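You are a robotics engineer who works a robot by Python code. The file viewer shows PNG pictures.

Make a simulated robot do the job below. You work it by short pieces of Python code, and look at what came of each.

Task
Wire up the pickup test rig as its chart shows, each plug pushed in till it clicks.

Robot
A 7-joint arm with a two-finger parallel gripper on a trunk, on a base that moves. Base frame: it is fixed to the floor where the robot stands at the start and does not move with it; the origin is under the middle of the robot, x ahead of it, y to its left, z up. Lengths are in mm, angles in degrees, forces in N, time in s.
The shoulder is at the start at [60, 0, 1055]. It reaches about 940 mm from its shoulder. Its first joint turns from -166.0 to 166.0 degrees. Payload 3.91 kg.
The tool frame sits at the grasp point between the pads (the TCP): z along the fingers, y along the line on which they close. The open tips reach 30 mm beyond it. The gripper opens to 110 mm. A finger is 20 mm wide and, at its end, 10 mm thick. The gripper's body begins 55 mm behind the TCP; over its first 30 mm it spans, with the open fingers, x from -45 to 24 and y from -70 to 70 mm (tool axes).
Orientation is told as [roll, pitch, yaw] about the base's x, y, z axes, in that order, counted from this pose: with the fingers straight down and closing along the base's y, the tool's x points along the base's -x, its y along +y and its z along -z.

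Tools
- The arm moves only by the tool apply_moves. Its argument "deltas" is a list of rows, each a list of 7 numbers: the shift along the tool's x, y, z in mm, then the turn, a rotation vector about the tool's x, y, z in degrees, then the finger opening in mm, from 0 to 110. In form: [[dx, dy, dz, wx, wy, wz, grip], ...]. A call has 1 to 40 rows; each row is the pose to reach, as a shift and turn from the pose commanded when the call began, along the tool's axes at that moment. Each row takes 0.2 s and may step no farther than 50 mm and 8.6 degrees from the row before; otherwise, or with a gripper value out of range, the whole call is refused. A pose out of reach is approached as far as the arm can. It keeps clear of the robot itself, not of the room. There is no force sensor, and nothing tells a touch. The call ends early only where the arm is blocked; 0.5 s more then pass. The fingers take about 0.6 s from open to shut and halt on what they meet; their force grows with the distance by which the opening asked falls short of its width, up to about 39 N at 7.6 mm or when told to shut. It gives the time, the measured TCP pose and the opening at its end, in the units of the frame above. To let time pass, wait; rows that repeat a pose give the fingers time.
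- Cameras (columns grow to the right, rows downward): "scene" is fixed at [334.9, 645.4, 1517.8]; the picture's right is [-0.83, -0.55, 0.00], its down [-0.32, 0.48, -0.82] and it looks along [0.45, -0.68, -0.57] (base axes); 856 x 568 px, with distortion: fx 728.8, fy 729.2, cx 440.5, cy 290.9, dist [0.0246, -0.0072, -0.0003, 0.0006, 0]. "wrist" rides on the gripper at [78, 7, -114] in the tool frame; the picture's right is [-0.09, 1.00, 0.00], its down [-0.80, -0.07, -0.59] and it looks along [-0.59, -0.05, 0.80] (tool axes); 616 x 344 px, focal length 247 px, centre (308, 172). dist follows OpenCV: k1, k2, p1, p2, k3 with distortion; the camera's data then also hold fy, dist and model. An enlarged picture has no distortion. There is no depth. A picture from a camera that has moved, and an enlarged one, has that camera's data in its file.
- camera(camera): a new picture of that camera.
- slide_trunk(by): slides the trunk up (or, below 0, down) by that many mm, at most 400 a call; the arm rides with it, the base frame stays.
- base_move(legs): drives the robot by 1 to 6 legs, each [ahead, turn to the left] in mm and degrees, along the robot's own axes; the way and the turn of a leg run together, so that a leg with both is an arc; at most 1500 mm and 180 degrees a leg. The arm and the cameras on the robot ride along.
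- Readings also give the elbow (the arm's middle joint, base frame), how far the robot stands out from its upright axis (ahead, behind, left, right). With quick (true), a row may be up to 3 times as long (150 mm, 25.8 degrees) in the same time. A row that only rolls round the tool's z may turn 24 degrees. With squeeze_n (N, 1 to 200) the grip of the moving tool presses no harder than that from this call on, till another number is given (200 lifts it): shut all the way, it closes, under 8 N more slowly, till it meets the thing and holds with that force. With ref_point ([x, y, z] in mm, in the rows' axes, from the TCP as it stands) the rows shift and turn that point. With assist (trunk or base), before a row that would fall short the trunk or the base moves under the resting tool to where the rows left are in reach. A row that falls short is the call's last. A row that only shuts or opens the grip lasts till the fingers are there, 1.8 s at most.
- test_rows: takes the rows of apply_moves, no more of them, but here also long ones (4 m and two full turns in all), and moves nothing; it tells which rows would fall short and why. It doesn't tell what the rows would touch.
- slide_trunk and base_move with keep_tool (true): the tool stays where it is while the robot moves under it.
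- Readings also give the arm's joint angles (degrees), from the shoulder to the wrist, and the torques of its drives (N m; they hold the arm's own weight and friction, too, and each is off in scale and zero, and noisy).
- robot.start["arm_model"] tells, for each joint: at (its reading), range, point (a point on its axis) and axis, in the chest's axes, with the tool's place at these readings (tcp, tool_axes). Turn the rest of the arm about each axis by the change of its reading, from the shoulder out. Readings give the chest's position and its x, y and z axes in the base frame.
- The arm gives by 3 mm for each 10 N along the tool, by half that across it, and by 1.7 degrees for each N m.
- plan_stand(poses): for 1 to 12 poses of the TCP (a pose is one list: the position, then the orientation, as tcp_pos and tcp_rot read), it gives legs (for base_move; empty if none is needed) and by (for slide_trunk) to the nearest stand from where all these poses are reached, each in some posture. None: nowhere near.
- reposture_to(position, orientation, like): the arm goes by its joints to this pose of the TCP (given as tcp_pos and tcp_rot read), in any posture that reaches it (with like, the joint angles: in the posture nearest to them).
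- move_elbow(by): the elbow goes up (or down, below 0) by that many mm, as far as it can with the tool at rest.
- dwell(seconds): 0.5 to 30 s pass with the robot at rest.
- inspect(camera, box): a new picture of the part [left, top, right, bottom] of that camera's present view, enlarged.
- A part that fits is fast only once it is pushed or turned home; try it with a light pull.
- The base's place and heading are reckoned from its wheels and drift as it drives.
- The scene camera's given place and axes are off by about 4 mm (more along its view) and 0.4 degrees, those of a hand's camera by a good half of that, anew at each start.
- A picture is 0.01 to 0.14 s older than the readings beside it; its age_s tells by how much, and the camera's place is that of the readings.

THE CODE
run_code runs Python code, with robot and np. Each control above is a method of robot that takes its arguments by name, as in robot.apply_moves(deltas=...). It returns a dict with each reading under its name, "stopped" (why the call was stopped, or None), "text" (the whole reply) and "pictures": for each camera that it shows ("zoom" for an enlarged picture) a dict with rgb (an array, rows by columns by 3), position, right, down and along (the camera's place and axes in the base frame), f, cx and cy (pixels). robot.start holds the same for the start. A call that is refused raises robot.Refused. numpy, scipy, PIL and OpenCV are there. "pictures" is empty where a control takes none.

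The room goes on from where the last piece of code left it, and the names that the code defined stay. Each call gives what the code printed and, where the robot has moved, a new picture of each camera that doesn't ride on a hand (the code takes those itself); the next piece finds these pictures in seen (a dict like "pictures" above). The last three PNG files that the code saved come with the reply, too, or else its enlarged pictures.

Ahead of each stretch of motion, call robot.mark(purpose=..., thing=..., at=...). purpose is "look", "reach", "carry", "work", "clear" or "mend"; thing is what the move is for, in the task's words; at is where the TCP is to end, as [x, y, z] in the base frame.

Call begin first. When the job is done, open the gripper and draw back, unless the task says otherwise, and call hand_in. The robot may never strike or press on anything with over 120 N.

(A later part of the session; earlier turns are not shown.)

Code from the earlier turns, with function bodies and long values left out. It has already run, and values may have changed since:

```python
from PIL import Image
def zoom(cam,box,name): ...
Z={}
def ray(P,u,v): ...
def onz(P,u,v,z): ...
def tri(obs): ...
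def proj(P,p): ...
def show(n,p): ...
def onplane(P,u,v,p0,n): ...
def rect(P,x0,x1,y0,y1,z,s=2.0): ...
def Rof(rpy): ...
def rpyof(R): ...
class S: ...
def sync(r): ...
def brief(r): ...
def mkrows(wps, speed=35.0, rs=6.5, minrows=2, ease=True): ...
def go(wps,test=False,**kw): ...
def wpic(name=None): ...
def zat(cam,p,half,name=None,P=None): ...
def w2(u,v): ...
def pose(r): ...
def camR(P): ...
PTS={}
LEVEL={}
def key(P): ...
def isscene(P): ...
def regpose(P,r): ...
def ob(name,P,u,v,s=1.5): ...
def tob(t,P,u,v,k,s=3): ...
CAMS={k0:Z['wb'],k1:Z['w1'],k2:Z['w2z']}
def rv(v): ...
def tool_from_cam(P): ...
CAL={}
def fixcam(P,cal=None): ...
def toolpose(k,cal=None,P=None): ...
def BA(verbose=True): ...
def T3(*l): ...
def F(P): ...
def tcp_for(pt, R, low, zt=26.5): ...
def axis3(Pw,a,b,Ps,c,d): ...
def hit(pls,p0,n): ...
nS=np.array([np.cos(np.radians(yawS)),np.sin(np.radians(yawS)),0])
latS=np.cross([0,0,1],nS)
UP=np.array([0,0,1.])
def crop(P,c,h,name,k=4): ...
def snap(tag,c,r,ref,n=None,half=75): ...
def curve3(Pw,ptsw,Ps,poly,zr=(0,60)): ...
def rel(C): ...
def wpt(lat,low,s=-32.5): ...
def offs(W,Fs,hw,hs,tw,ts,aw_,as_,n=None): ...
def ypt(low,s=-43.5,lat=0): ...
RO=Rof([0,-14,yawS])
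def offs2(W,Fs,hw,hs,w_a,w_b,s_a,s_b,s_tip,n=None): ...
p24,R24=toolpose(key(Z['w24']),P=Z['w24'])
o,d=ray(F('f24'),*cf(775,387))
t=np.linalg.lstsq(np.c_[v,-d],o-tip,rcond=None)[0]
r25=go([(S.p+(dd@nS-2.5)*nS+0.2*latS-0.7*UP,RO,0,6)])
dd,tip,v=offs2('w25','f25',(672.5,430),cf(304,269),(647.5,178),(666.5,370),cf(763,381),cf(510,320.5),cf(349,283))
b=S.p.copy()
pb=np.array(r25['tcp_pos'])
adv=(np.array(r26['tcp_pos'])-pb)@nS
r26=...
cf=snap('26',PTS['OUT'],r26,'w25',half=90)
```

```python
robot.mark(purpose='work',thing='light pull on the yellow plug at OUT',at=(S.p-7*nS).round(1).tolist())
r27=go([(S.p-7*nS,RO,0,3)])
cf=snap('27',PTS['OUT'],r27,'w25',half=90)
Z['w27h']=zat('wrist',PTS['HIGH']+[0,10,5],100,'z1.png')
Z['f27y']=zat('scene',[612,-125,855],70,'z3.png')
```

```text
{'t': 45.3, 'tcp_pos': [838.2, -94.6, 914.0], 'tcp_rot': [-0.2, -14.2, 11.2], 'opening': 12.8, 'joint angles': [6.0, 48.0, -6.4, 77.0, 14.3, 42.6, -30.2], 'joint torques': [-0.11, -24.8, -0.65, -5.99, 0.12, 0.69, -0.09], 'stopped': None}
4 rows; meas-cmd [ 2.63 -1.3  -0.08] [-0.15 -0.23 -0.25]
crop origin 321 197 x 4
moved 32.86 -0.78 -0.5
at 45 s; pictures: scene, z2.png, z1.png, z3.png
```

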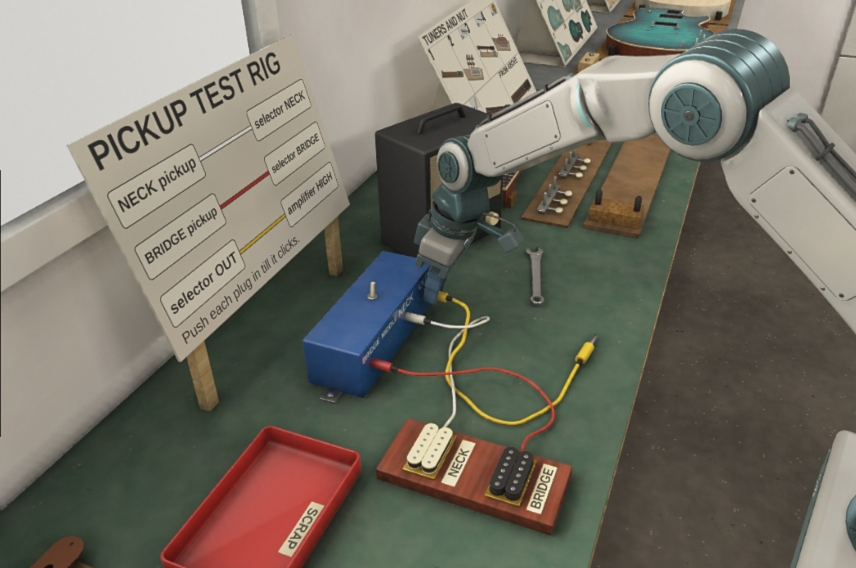

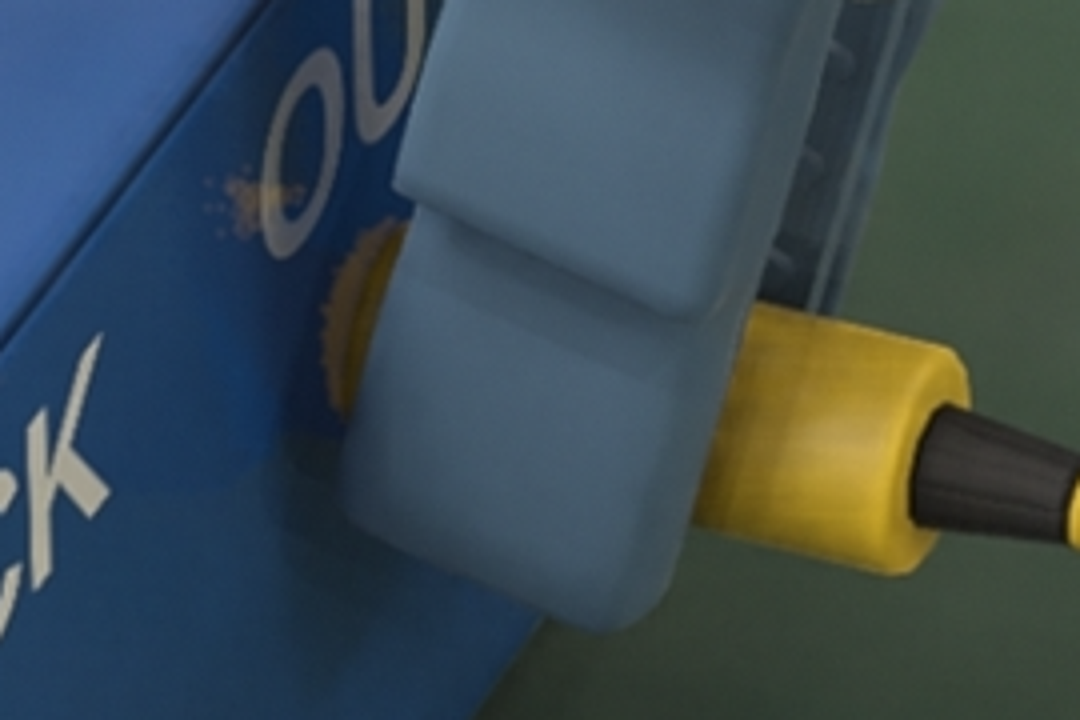

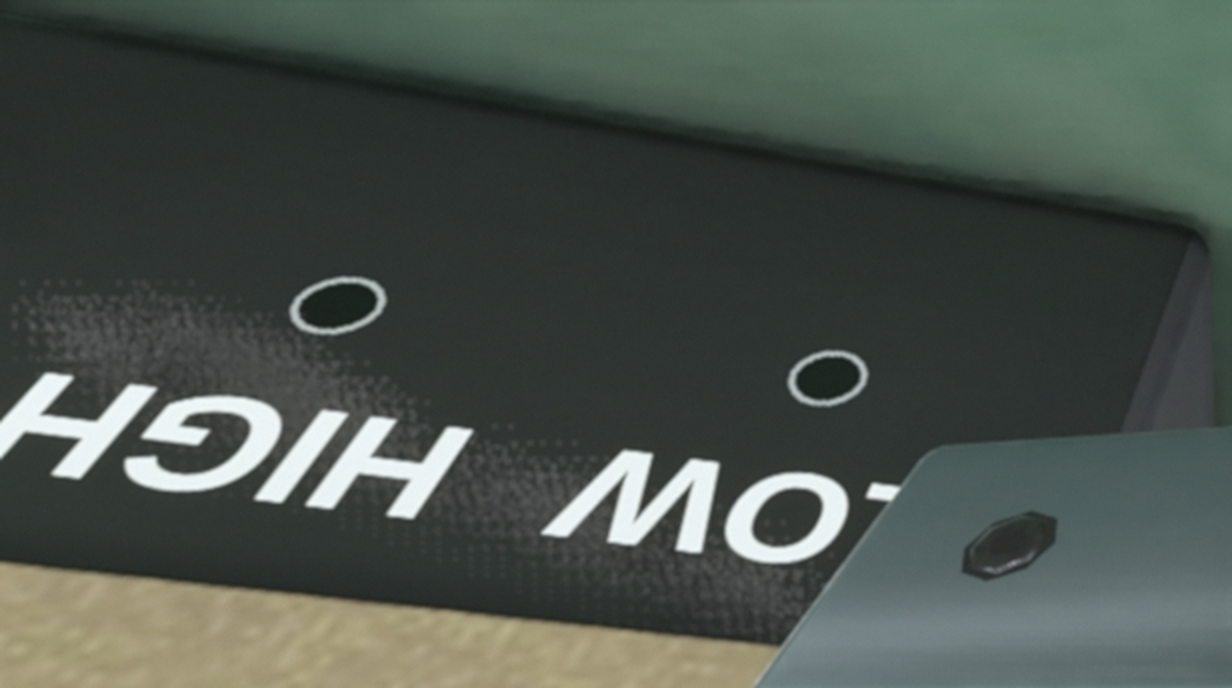

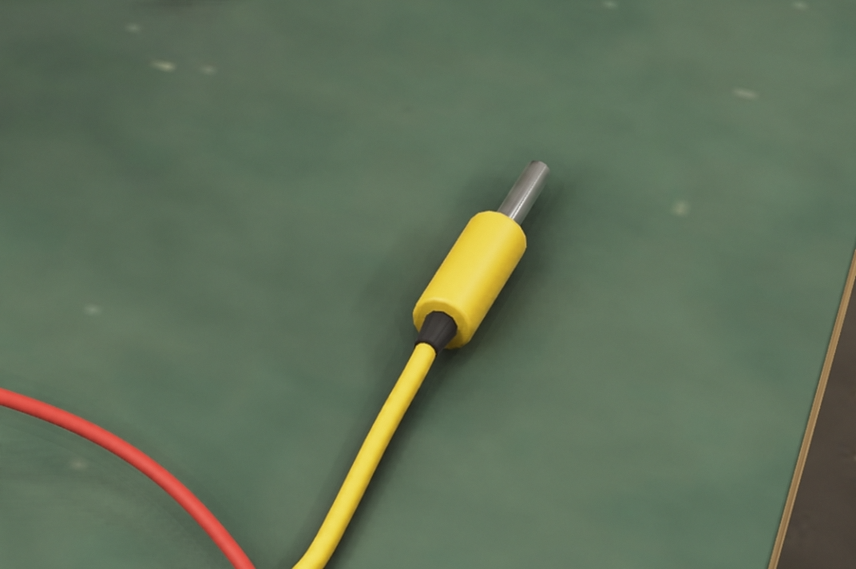

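```python
k27=key(Z['w27h']);CAMS[k27]=Z['w27h']
ob('HIGH','w27h',338,305);ob('LOW','w27h',828,378);ob('LOW','amp',267.5,360.5,1);LEVEL['HIGH']='ajack';LEVEL['LOW']='ajack'
BA(False);T=CAL['L']['T'];print(CAL['L'],PTS['HIGH'],PTS['LOW'],PTS['OUT'])
d=PTS['HIGH']-PTS['LOW'];yawA=np.degrees(np.arctan2(d[0],-d[1]));print(yawA)
a=onz(F('amp'),205,506,T);b_=onz(F('amp'),610,293,T);d=b_-a;print(np.degrees(np.arctan2(d[0],-d[1])))
a=onz(F('amp'),197,277,T+77);b_=onz(F('amp'),608,79,T+77);d=b_-a;print(np.degrees(np.arctan2(d[0],-d[1])))
a=onz(F('w27h'),*w2(0,563),T+77);b_=onz(F('w27h'),*w2(775,646),T+77);d=a-b_;print(np.degrees(np.arctan2(d[0],-d[1])))
y2t=onz(F('f27y'),540,166,T+7.2);y2b=onz(F('f27y'),426,348,T+7.8);a2=y2t-y2b;a2[2]=0;print(y2t,y2b,np.linalg.norm(a2));a2/=np.linalg.norm(a2);yaw2=np.degrees(np.arctan2(a2[1],a2[0]));l2=np.cross(UP,a2);print(yaw2)
R2=Rof([0,-25,yaw2]);S.off=np.array([-0.6,-1.,0.])
def y2pt(low,s=-50.,lat=0): return tcp_for(y2t+s*a2+lat*l2,R2,T+low,26)-S.off
b=S.p+2.8*nS
wp=[(b+[-8,-2,24],RO,26,14),(b+[-70,-12,50],Rof([0,-17,-15]),26,35),(y2pt(55,-53),Rof([0,-24,-78]),26,35),(y2pt(20),R2,26,14)]
go(wp,test=True,rs=7.5)
print(y2pt(2))
```

```text
{'T': np.float64(847.6374997816694), 'ajack': np.float64(887.7615730192804), 'jack': np.float64(887.9892057161042), 'lab': np.float64(865.8520149486028), 'pole': np.float64(880.5026918719103)} [ 906.24 -285.5   887.77] [ 918.12 -232.22  887.76] [858.02 -89.95 887.99]
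-12.57758321379014
-12.207768769355893
-12.335707797382241
-12.405039019261476
[ 614.96 -176.61  854.84] [ 609.24 -100.47  855.44] 76.34868612916488
-85.70601239845405
21 every row is in reach
[ 610.99 -114.79  881.05]
at 45 s; pictures: scene
```

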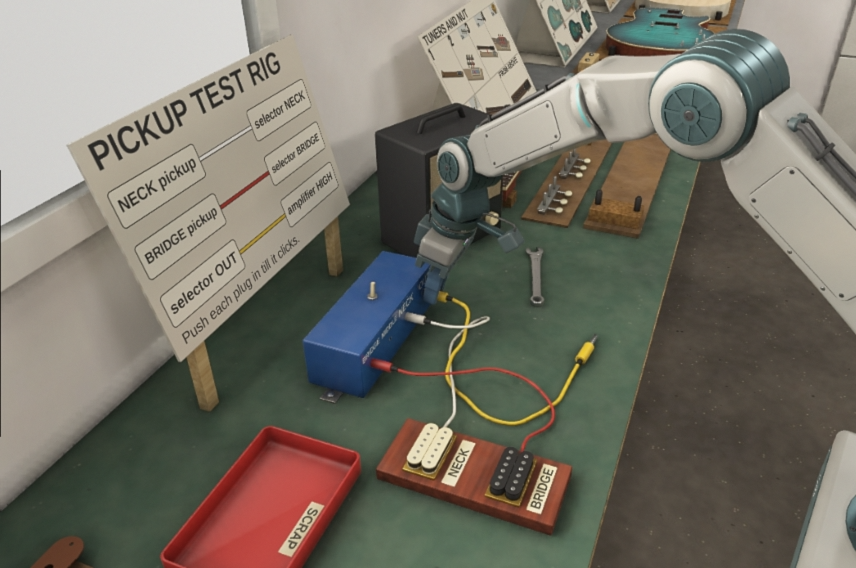

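```python
robot.mark(purpose='clear',thing='yellow plug at OUT',at=(b+[0,0,25]).round(1).tolist())
rows=mkrows([(b,RO,26)],minrows=2);rows[:,6]=26
r=robot.apply_moves(deltas=rows.tolist());S.p=b;S.g=26;brief(r)
robot.mark(purpose='reach',thing='free yellow plug',at=y2pt(2,-49).round(1).tolist())
wp=[(b+[-8,-2,24],RO,26,14),(b+[-70,-12,50],Rof([0,-17,-15]),26,35),(y2pt(55,-52),Rof([0,-24,-78]),26,35),(y2pt(20,-49),R2,26,14)]
r28=go(wp,rs=7.5)
Z['w28']=zat('wrist',y2t-42*a2,90,'z1.png');regpose(Z['w28'],r28)
Z['f28']=zat('scene',[760,-20,870],130,'z2.png')
```

```text
{'t': 46.2, 'tcp_pos': [837.9, -95.0, 914.5], 'tcp_rot': [-0.2, -14.2, 11.2], 'opening': 25.9, 'joint angles': [6.0, 48.1, -6.4, 76.8, 14.3, 42.6, -30.2], 'joint torques': [-0.14, -23.88, -0.95, -7.29, 0.15, -0.17, -0.05], 'stopped': None}
{'t': 50.7, 'tcp_pos': [611.6, -117.0, 899.5], 'tcp_rot': [0.0, -24.9, -85.6], 'opening': 25.9, 'joint angles': [-39.2, 42.9, -55.0, 121.0, 20.6, 27.7, 62.0], 'joint torques': [-0.29, -15.77, -5.75, -3.9, -0.15, -0.24, -0.06], 'stopped': None}
21 rows; meas-cmd [ 0.54 -1.21  0.45] [0.1  0.01 0.11]
at 51 s; pictures: scene, z1.png, z2.png
```

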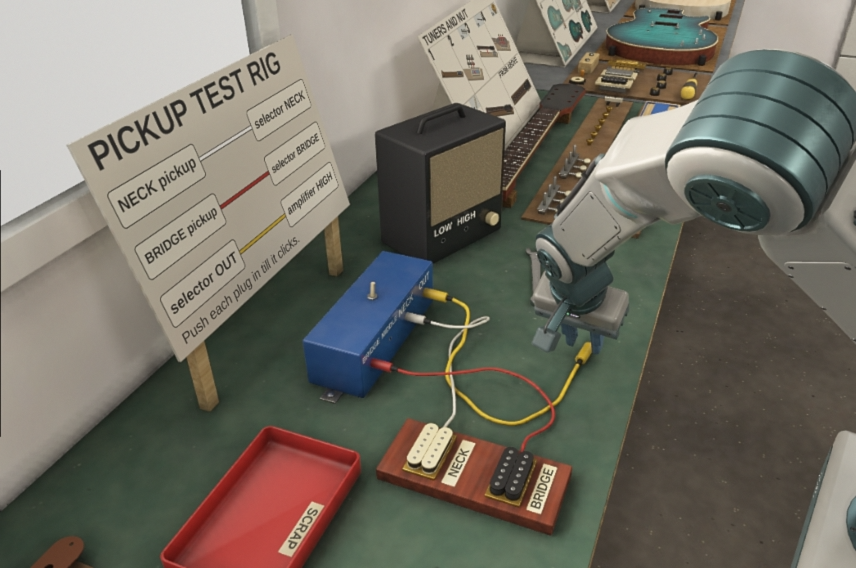

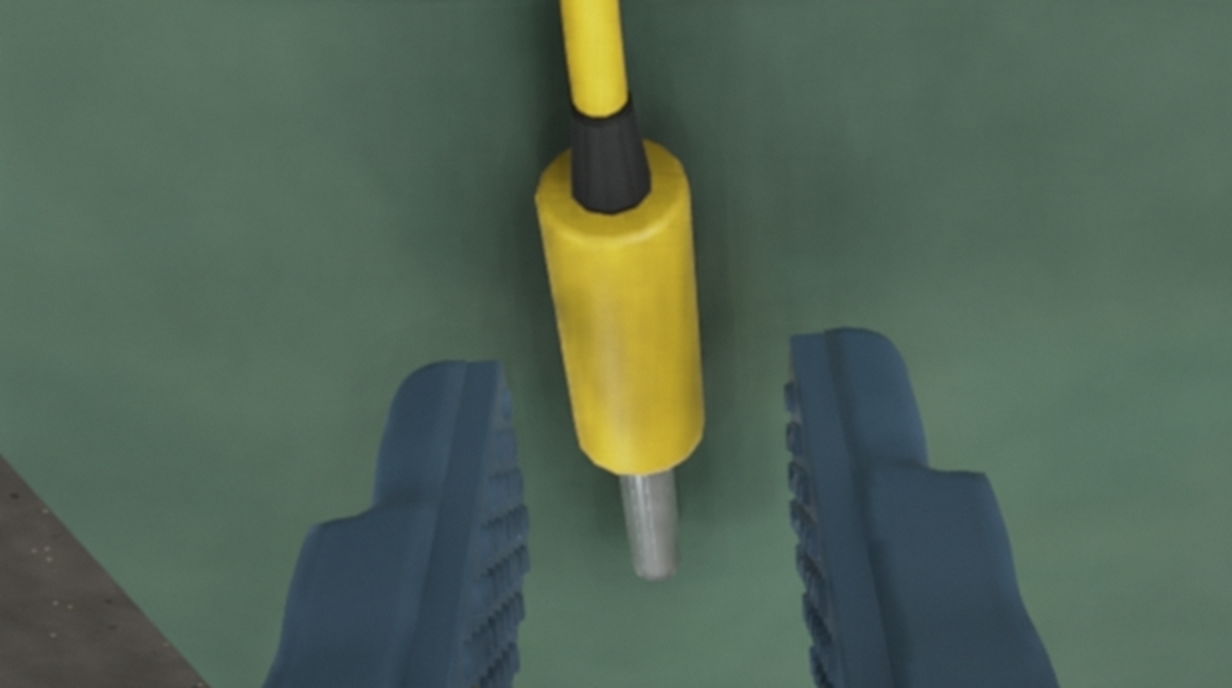

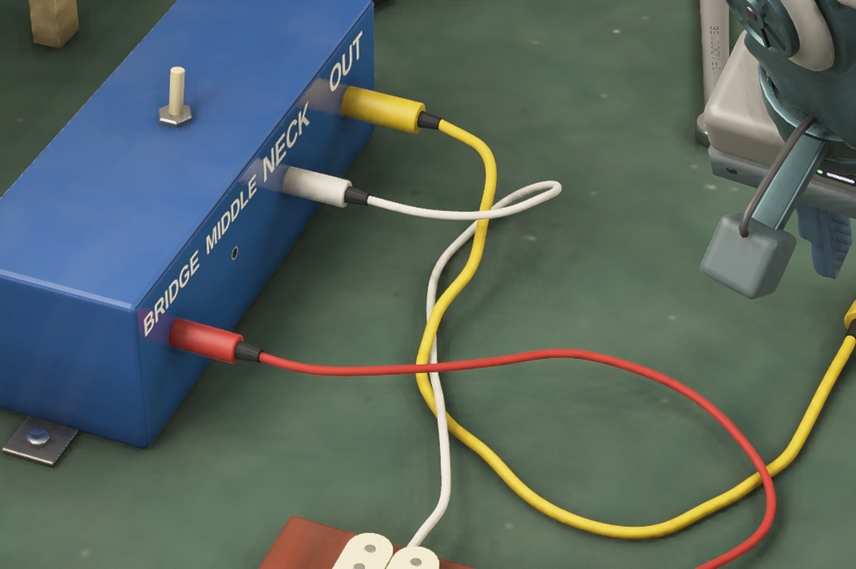

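```python
p28,R28=toolpose(key(Z['w28']),P=Z['w28'])
a,e=T3(('w28',601,106),('f27y',426,348));f,e2=T3(('w28',655,563),('f27y',540,166));print(a,e,f,e2,(a-p28)@R28,(f-p28)@R28,p28-S.p)
lyo=np.mean([((a-p28)@R28)[1],((f-p28)@R28)[1]])
tgt=S.p+lyo*l2;tgt[2]=S.p[2]+(T+2.0+31.42-p28[2]);print(tgt-S.p)
r29=go([(tgt,R2,26,7)])
Z['w29']=zat('wrist',y2t-42*a2,90,'z1.png');regpose(Z['w29'],r29)
```

```text
[ 608.95 -101.25  855.87] [0.91, 0.91] [ 613.39 -171.97  858.57] [0.0, 0.0] [32.68 -1.57 33.27] [-32.71  -2.57  60.68] [ 0.67 -0.91  0.76]
[ -2.06  -0.15 -18.76]
{'t': 51.7, 'tcp_pos': [609.5, -116.5, 881.3], 'tcp_rot': [0.0, -24.9, -85.5], 'opening': 25.9, 'joint angles': [-37.7, 44.3, -52.6, 121.6, 21.9, 25.1, 61.8], 'joint torques': [-0.82, -16.11, -5.79, -3.62, -0.09, -0.12, -0.01], 'stopped': None}
4 rows; meas-cmd [ 0.5  -0.56  1.01] [0.1  0.01 0.21]
at 52 s; pictures: scene, z1.png
```

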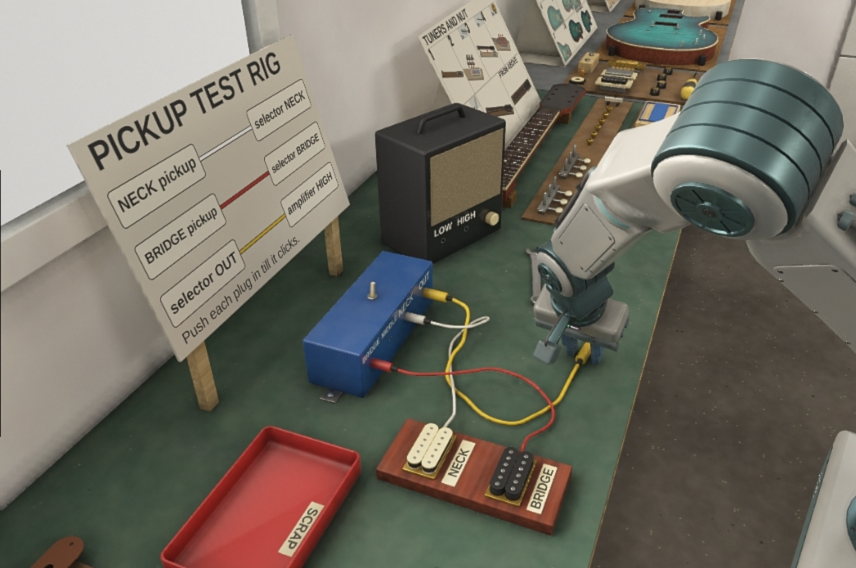

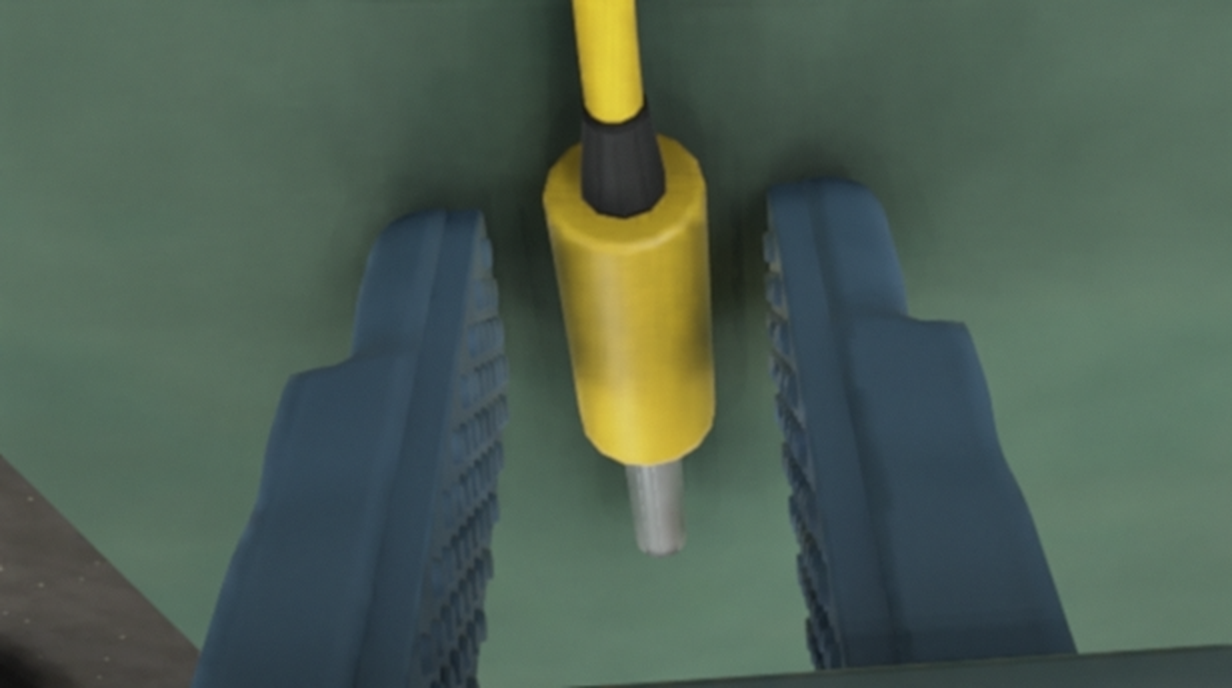

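```python
r=robot.apply_moves(deltas=[[0,0,0,0,0,0,0]]);S.g=0;brief(r)
assert 11.5<r['opening']<16.5
Z['w30']=zat('wrist',y2t-42*a2,90);regpose(Z['w30'],r)
p30,R30=toolpose(key(Z['w30']),P=Z['w30']);tipT=(np.array([614.3,-177.5,T+7.2])-p30)@R30;tipT[1]=0;print(tipT)
yawA=-12.35;nA=np.array([np.cos(np.radians(yawA)),np.sin(np.radians(yawA)),0]);latA=np.cross(UP,nA);RA=Rof([0,-25,yawA])
S.off=np.array([-0.3,-1.,0.3])
pre=PTS['HIGH']-12*nA-RA@tipT;print(pre)
robot.mark(purpose='carry',thing='yellow plug to amplifier HIGH',at=(PTS['HIGH']+30*nA-RA@tipT).round(1).tolist())
b=S.p.copy()
wp=[(b+[6,-8,25],Rof([0,-25,-82]),0,16),(np.array([680,-160,940.]),Rof([0,-25,-55]),0,30),(np.array([775,-225,940.]),Rof([0,-25,-25]),0,30)]
go(wp+[(pre,RA,0),(pre+50*nA,RA,0)],test=True,rs=7.5)
r31=go(wp,rs=7.5)
Z['f31']=zat('scene',[740,-70,870],150,'z2.png')
```

```text
{'t': 52.3, 'tcp_pos': [609.2, -116.0, 881.4], 'tcp_rot': [0.0, -24.9, -85.4], 'opening': 12.6, 'joint angles': [-37.8, 44.4, -52.7, 121.6, 21.9, 25.2, 61.9], 'joint torques': [-1.07, -15.33, -5.01, -2.98, 0.04, -0.15, -0.01], 'stopped': None}
[-44.59   0.    50.48]
[ 834.19 -269.73  914.67]
15 every row is in reach
{'t': 55.2, 'tcp_pos': [777.2, -226.3, 939.7], 'tcp_rot': [0.2, -25.2, -25.0], 'opening': 12.6, 'joint angles': [12.4, 38.5, -11.2, 93.9, 11.9, 23.4, -4.4], 'joint torques': [-0.86, -21.72, -1.77, -6.85, 0.09, -0.55, 0.03], 'stopped': None}
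12 rows; meas-cmd [ 2.2 -1.3 -0.3] [ 0.08 -0.26  0.08]
at 55 s; pictures: scene, z2.png
```

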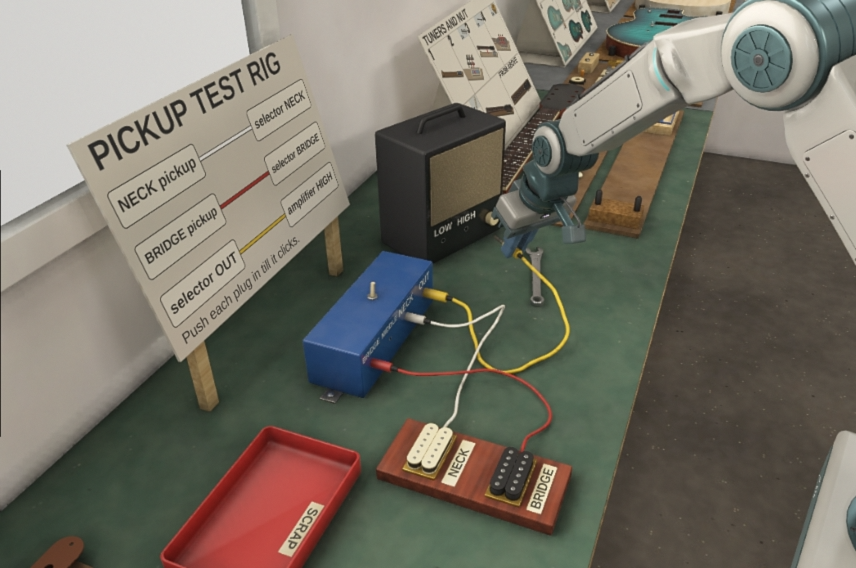

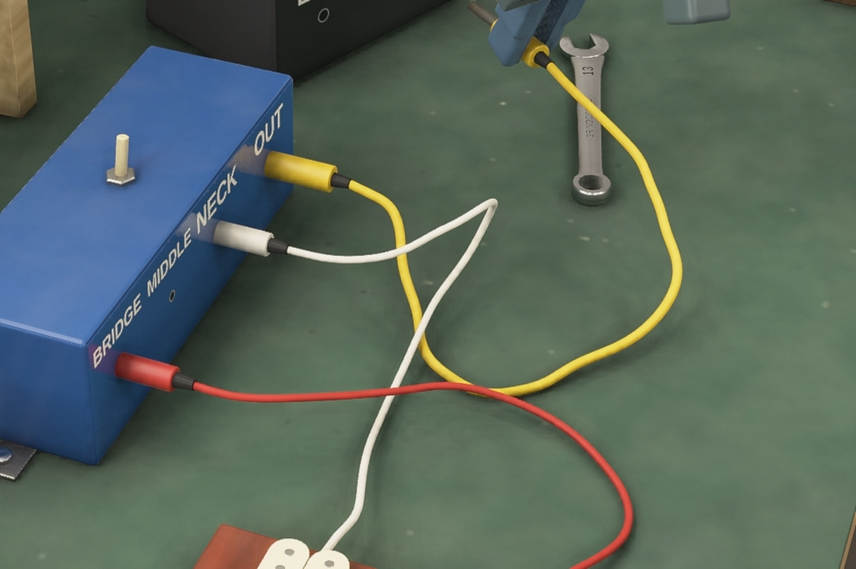

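```python
S.off=np.array([1.5,-1.3,0.])
r32=go([(pre-S.off-18*nA+4*latA+6*UP,Rof([0,-25,-14.5]),0,25),(pre-S.off,RA,0,12)])
Z['w32']=zat('wrist',PTS['HIGH']-20*nA,52,'z1.png');regpose(Z['w32'],r32)
Z['f32']=zat('scene',PTS['HIGH']-20*nA,70)
cf=crop('f32',PTS['HIGH']-20*nA,70,'z2.png',5)
Z['f32a']=zat('scene',[800,-170,870],130,'z3.png')
```

```text
{'t': 57.0, 'tcp_pos': [832.4, -270.7, 915.3], 'tcp_rot': [0.3, -25.1, -12.9], 'opening': 12.6, 'joint angles': [23.5, 49.5, -1.0, 76.0, 11.3, 30.3, -19.7], 'joint torques': [-0.32, -24.71, -0.22, -7.4, 0.15, -0.49, 0.01], 'stopped': None}
5 rows; meas-cmd [-0.29 -2.27  0.63] [ 0.24 -0.16 -0.42]
crop origin 350 220 x 5
at 57 s; pictures: scene, z1.png, z2.png, z3.png
```

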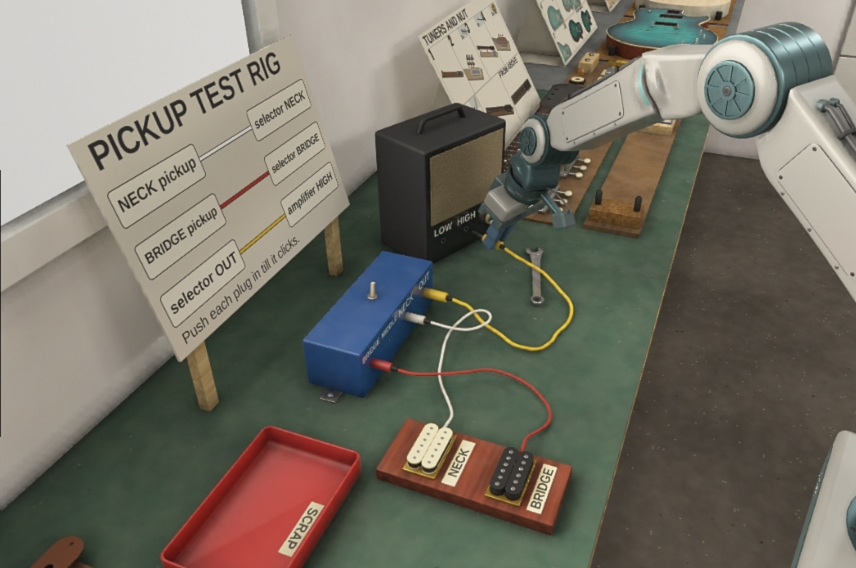

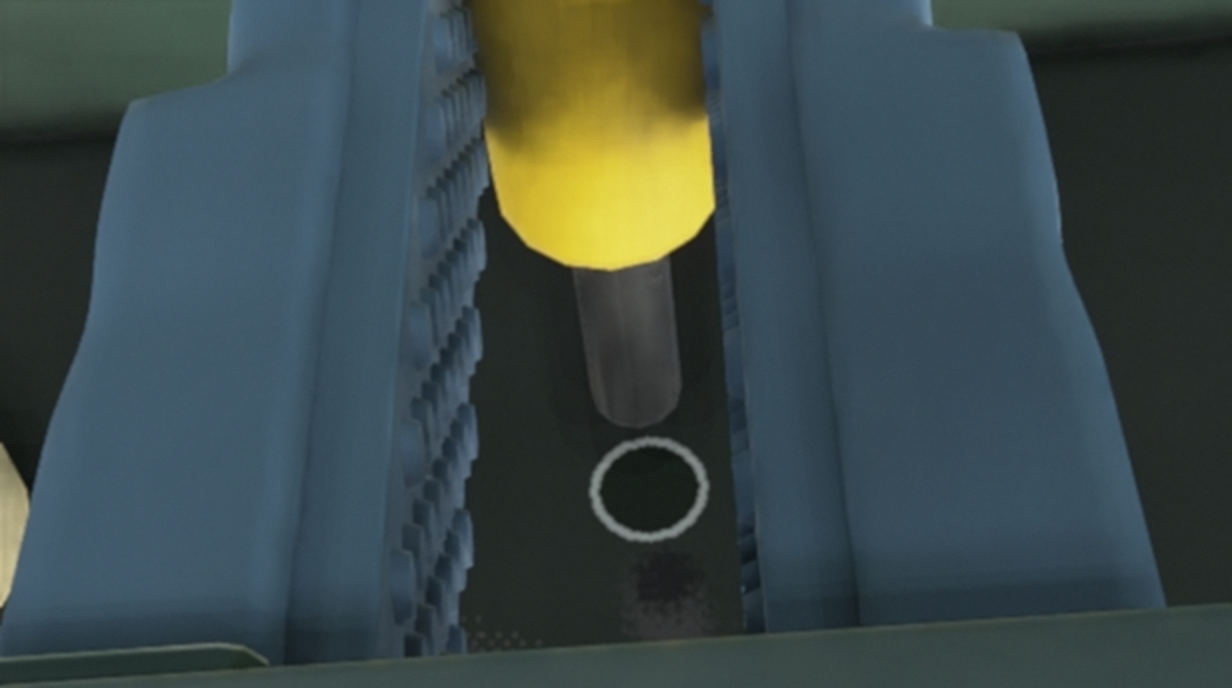

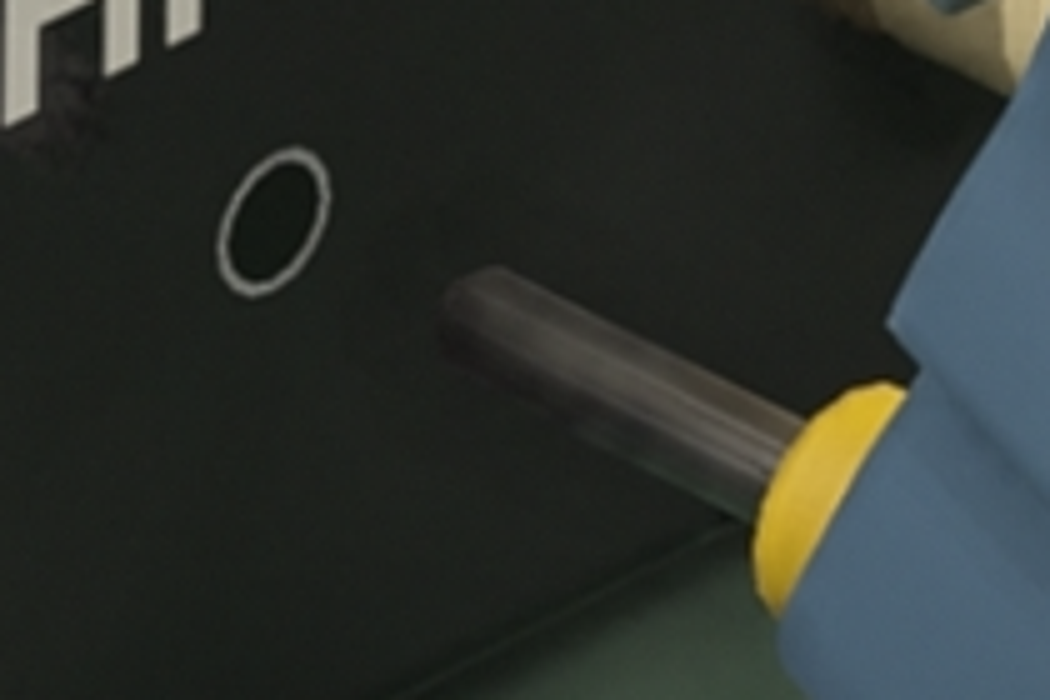

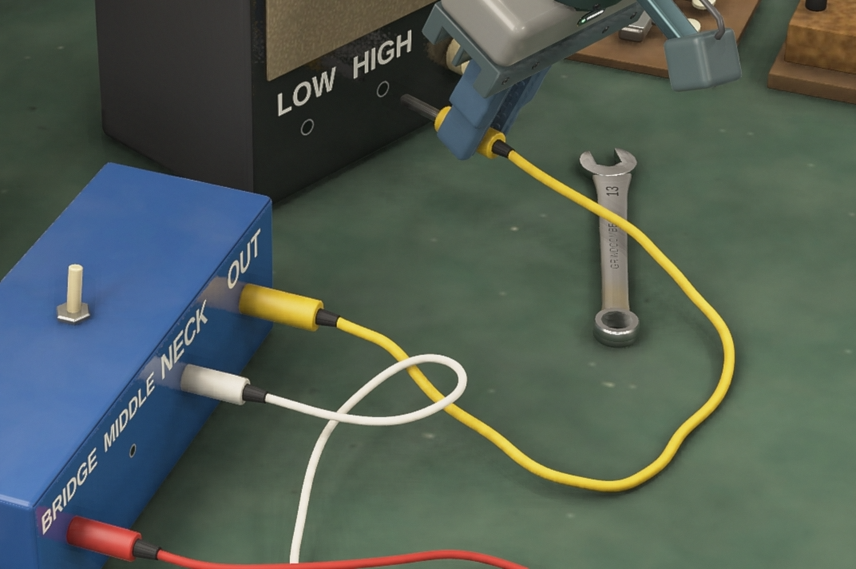

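```python
def bright(src,dst,g=0.5):
    a=np.array(Image.open(src)).astype(float)/255;Image.fromarray((np.clip((a**g-.2)*1.5,0,1)*255).astype('u1')).save(dst)
cf=crop('f32',PTS['HIGH']-42*nA,110,'t.png',3);bright('t.png','z2.png')
Z['w32b']=zat('wrist',PTS['HIGH']-52*nA,70,'z1.png')
cf5=crop('f32',PTS['HIGH']-20*nA,70,'t.png',5);bright('t.png','z3.png')
```

```text
crop origin 348 209 x 3
crop origin 350 220 x 5
at 57 s; pictures: z1.png, t.png, z3.png
```

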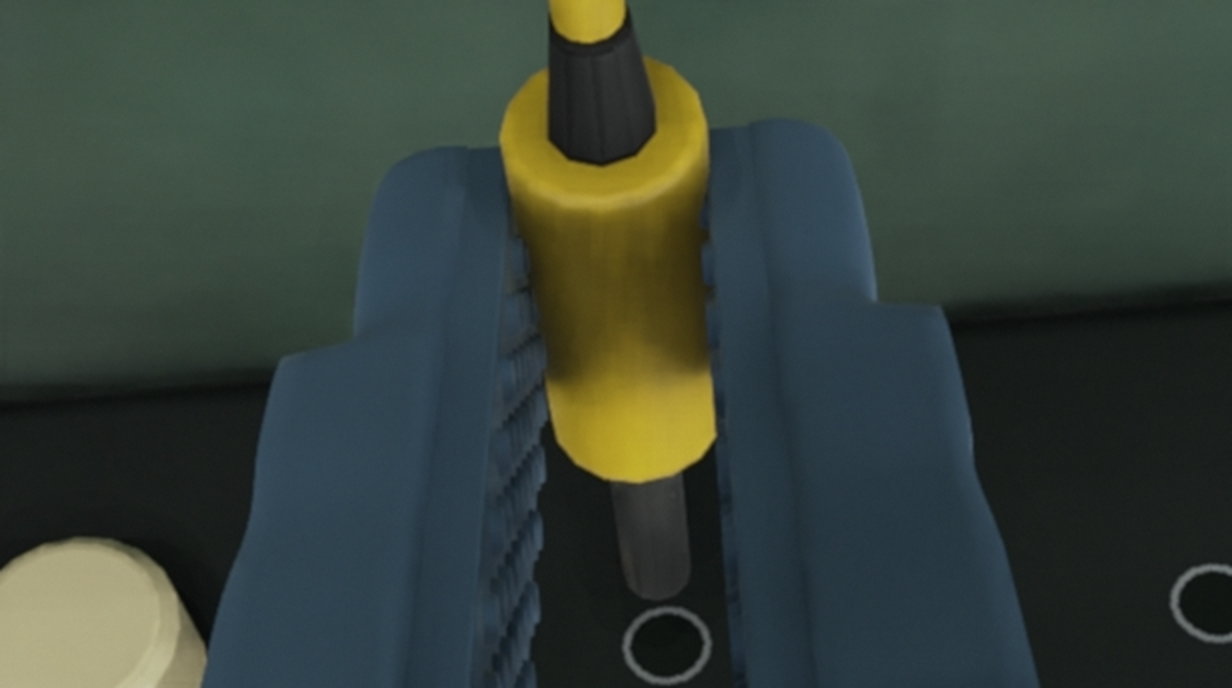

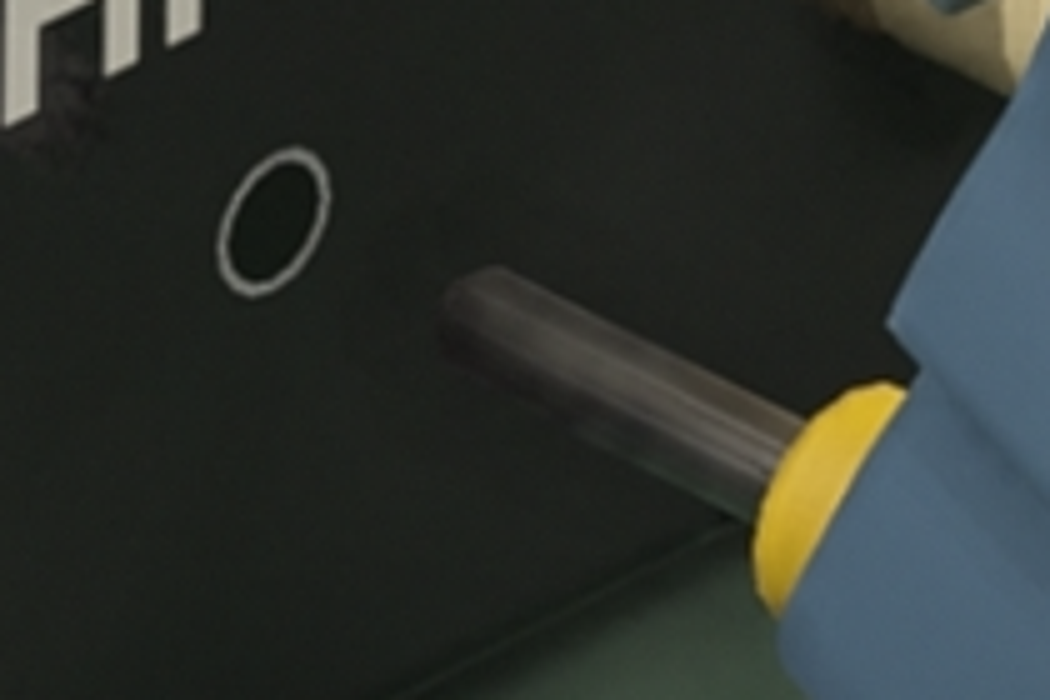

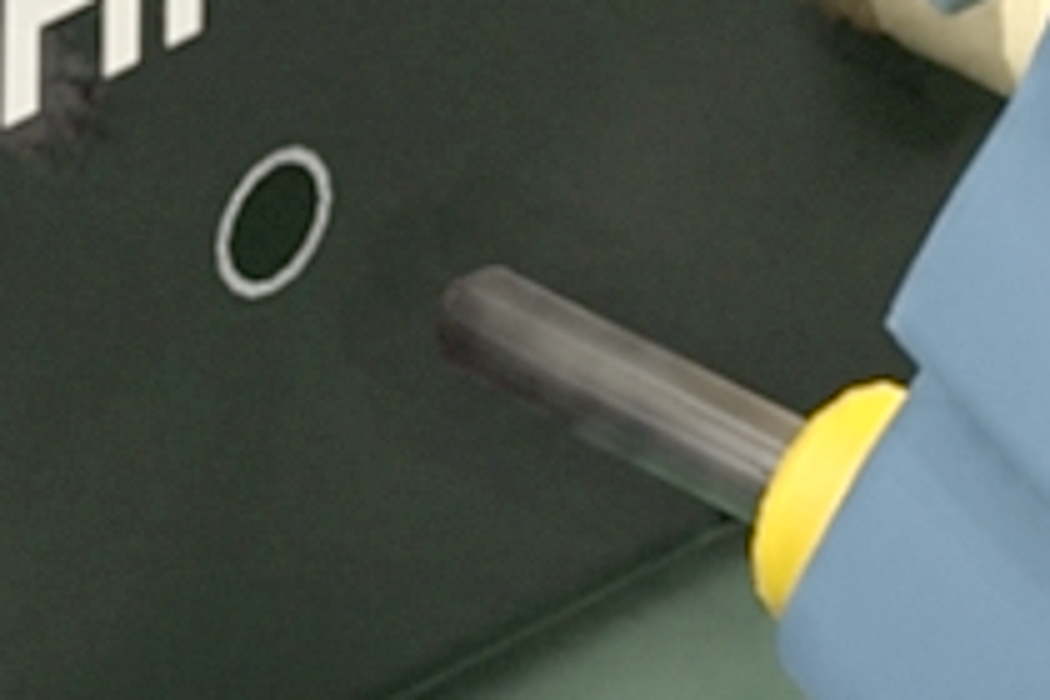

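```python
dd,tip,v=offs2('w32b','f32',(667,645.5),cf5(274,222),(604,130),(656.5,565),cf5(777.5,471),cf5(485,319.5),cf5(458,305),nA)
p32,R32=toolpose(key(Z['w32']),P=Z['w32']);print((tip-p32)@R32,v@R32)
knob=T3(('w2h',360,213),('amp',576,236));print(knob,(knob[0]-PTS['HIGH'])@latA,(knob[0]-PTS['HIGH'])@nA)
```

```text
hole [ 907.34 -287.21  887.81] [0.95, 0.95]
axis yaw -12.841533626366175 pitch up 0.5066205735009163
tip->hole along,lat,up 14.17 0.29 0.74 | axis hit->hole 0.42 0.61
[-44.28  -0.3   51.97] [-0.91 -0.    0.42]
(array([ 882.18, -341.21,  886.77]), [0.47, 0.47]) -59.56184627286572 -11.589194862962895
at 57 s; pictures: none, as the robot has not moved
```

```python
tipT=(tip-p32)@R32
RA2=Rof([0,-25,yawA+0.4])
tgt=S.p+RA@tipT+(dd@nA-2.8)*nA+0.35*latA+0.65*UP-RA2@tipT
r33=go([(tgt,RA2,0,6)])
Z['w33']=zat('wrist',PTS['HIGH']-15*nA,52,'z1.png');regpose(Z['w33'],r33)
Z['f33']=zat('scene',PTS['HIGH']-10*nA,70)
cf5=crop('f33',PTS['HIGH']-14*nA,60,'z2.png',5);bright('z2.png','z2.png')
```

```text
{'t': 57.8, 'tcp_pos': [843.9, -271.0, 915.0], 'tcp_rot': [0.2, -25.1, -12.3], 'opening': 12.6, 'joint angles': [23.2, 51.1, -1.1, 72.6, 11.1, 32.1, -19.5], 'joint torques': [0.0, -24.29, -0.61, -7.68, 0.03, -0.35, -0.01], 'stopped': None}
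3 rows; meas-cmd [ 0.12 -0.06 -0.32] [ 0.16 -0.14 -0.27]
crop origin 374 234 x 5
at 58 s; pictures: scene, z1.png, z2.png
```

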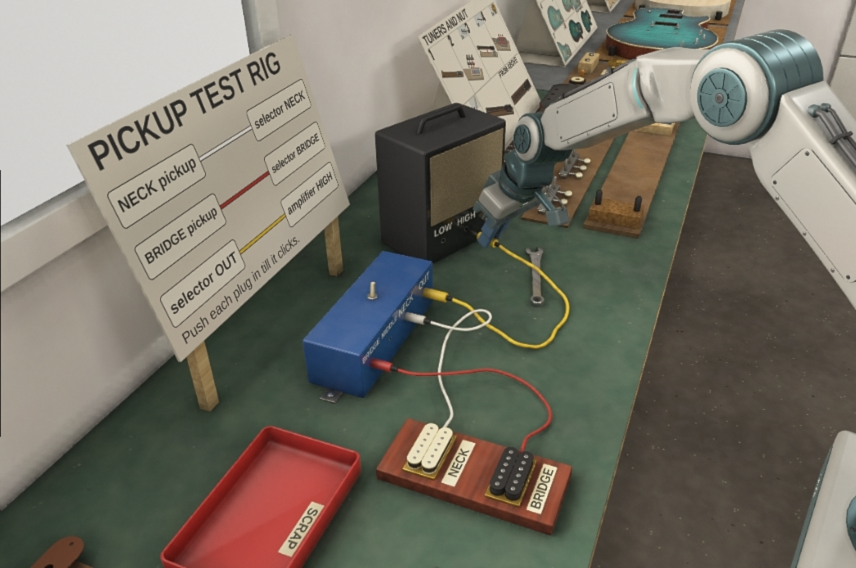

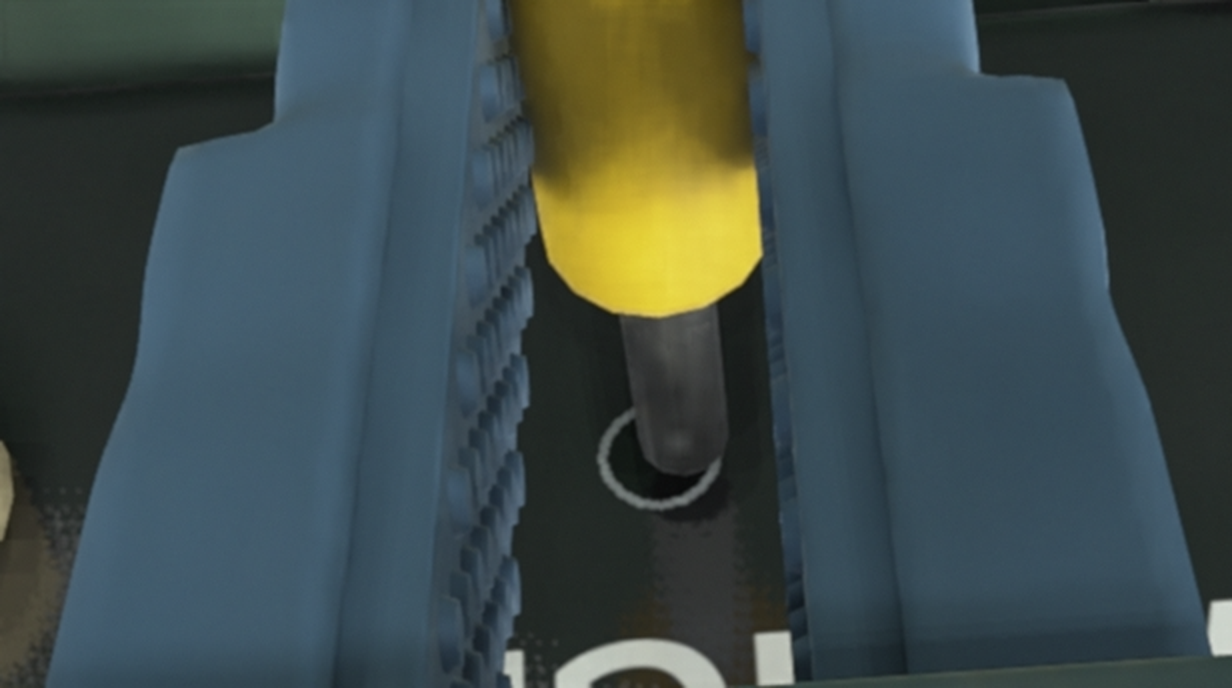

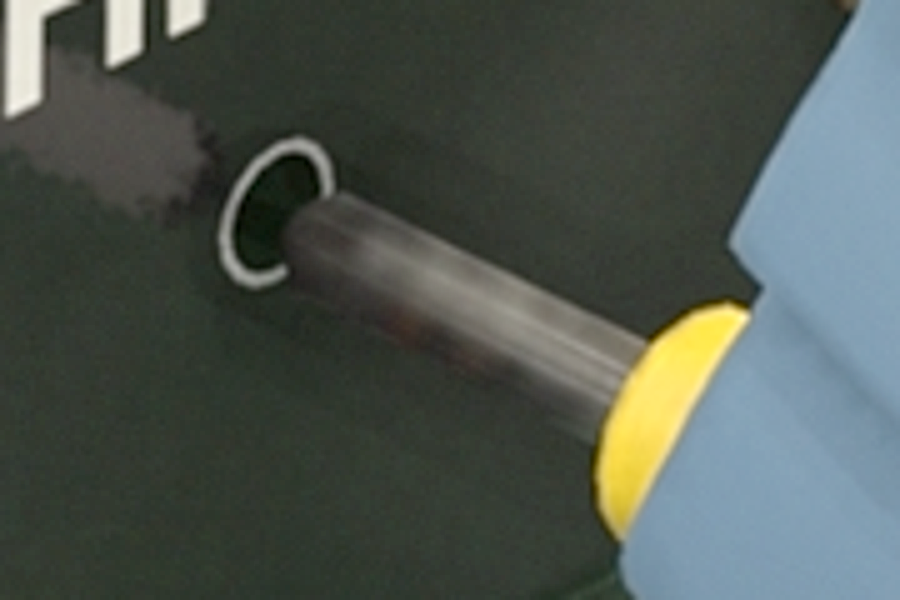

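```python
dd,tip,v=offs2('w33','f33',(660,456),cf5(277,213),(668.5,316),(682,432),cf5(622.5,392),cf5(327.5,244.5),cf5(300,231),nA)
```

```text
hole [ 906.73 -286.2   887.81] [0.39, 0.39]
axis yaw -12.437200400639659 pitch up -0.03565622541674571
tip->hole along,lat,up 3.51 -1.69 -0.53 | axis hit->hole -1.68 -0.53
at 58 s; pictures: none, as the robot has not moved
```

```python
r34=go([(S.p+1.2*nA-1.5*latA-0.5*UP,RA2,0,6)])
Z['w34']=zat('wrist',PTS['HIGH']-15*nA,52,'z1.png');regpose(Z['w34'],r34)
Z['f34']=zat('scene',PTS['HIGH']-10*nA,70)
cf5=crop('f34',PTS['HIGH']-14*nA,60,'z2.png',5);bright('z2.png','z2.png')
```

```text
{'t': 58.6, 'tcp_pos': [845.2, -275.2, 915.2], 'tcp_rot': [0.3, -25.1, -12.3], 'opening': 12.6, 'joint angles': [23.5, 51.4, -1.0, 72.1, 11.1, 32.4, -19.7], 'joint torques': [-0.19, -24.44, -0.01, -7.58, 0.19, -0.49, -0.04], 'stopped': None}
2 rows; meas-cmd [ 0.56 -2.54  0.38] [ 0.24 -0.15 -0.22]
crop origin 374 234 x 5
at 59 s; pictures: scene, z1.png, z2.png
```

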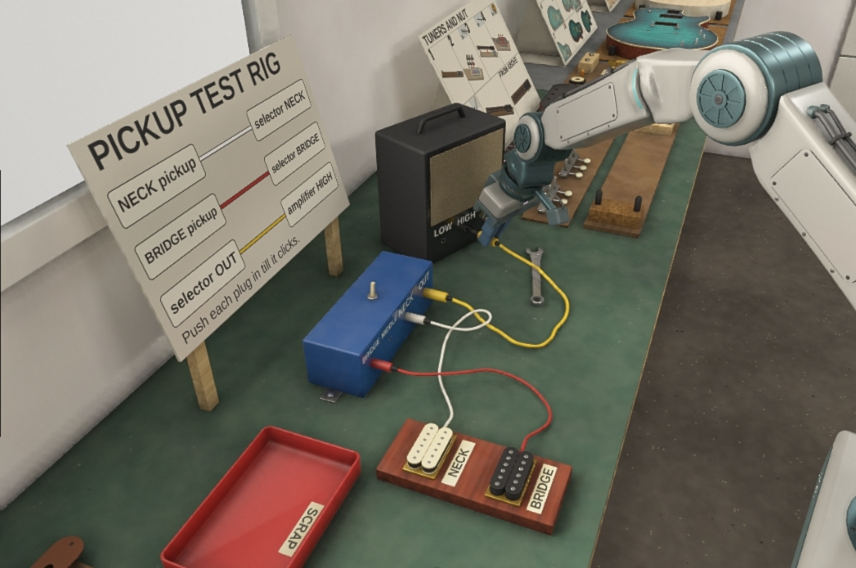

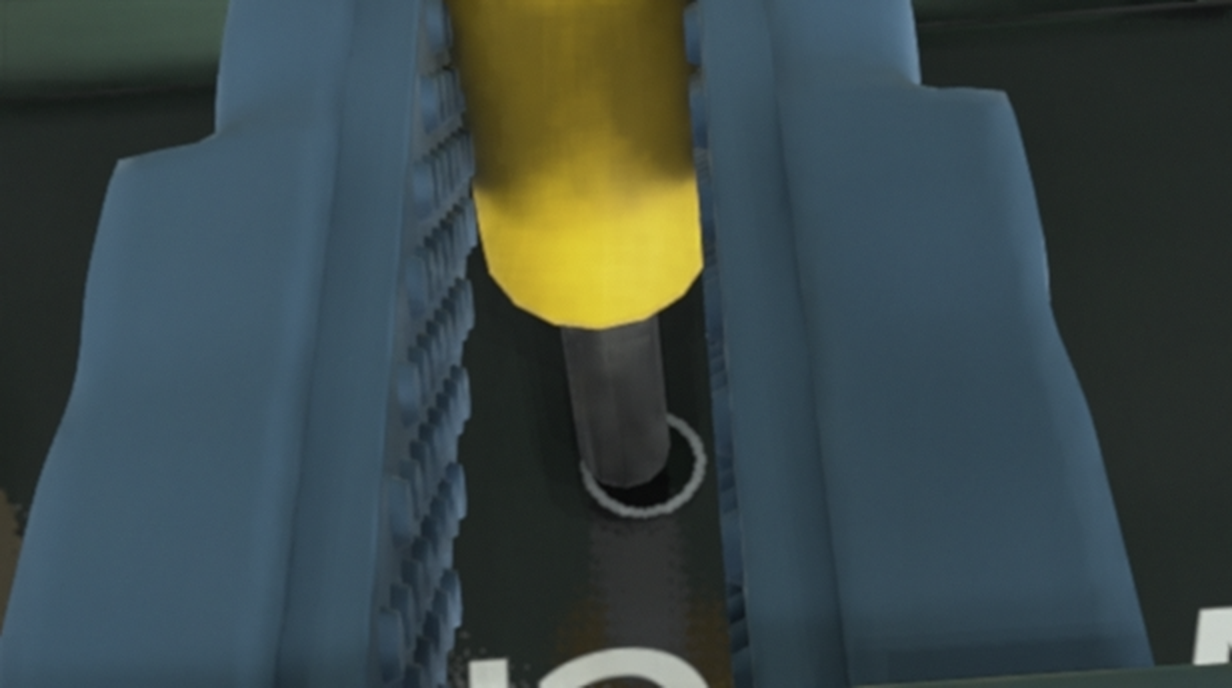

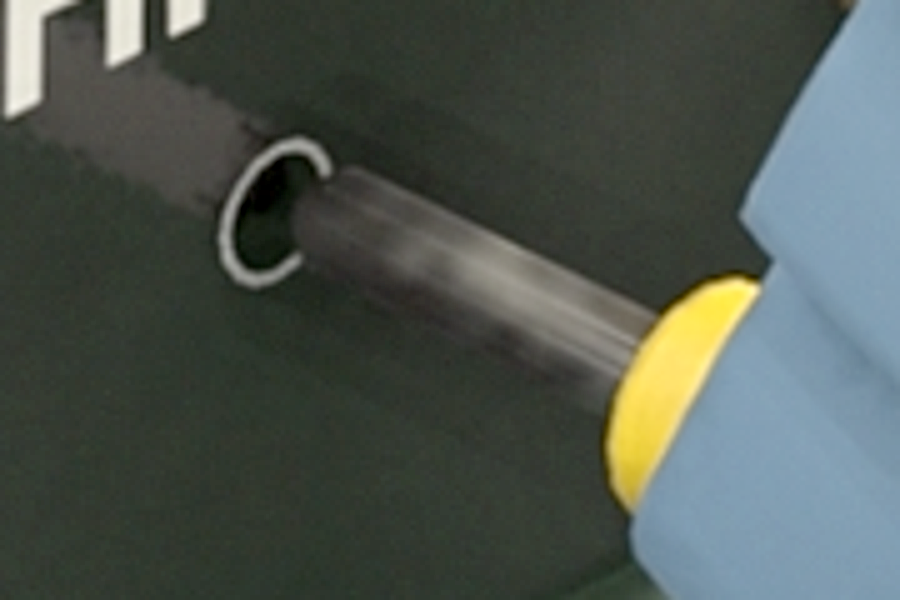

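```python
dd,tip,v=offs2('w34','f34',(645,464),cf5(277,213),(609.5,328),(623,444),cf5(630.5,365),cf5(335.5,218),cf5(308,204),nA)
robot.mark(purpose='work',thing='push the yellow plug into amplifier HIGH',at=(S.p+33*nA).round(1).tolist())
b=S.p+0.45*latA+np.clip(dd[2],-.6,.6)*0.7*UP;pb=np.array(r34['tcp_pos']);st=dd@nA
r35=go([(b+1.5*nA,RA2,0,1.5),(b+(st+5)*nA,RA2,0,2.5)])
print((np.array(r35['tcp_pos'])-pb)@nA)
cf=snap('35',PTS['HIGH'],r35,'w34',nA,75);bright('z2.png','z2.png')
```

```text
hole [ 907.36 -287.06  887.77] [0.89, 0.89]
axis yaw -12.40449436269197 pitch up -0.03591053244529198
tip->hole along,lat,up 0.97 1.68 0.72 | axis hit->hole 1.68 0.73
{'t': 59.6, 'tcp_pos': [849.8, -274.7, 913.8], 'tcp_rot': [0.3, -24.8, -12.3], 'opening': 12.6, 'joint angles': [23.1, 52.3, -1.3, 70.2, 10.9, 33.7, -19.1], 'joint torques': [-1.22, -25.92, -0.12, -9.28, 0.21, -0.98, 0.03], 'stopped': None}
4 rows; meas-cmd [-0.77 -1.2  -1.44] [ 0.31  0.14 -0.22]
4.3866113033067595
crop origin 342 214 x 4
moved 4.56 1.51 -0.62
at 60 s; pictures: scene, z1.png, z2.png
```

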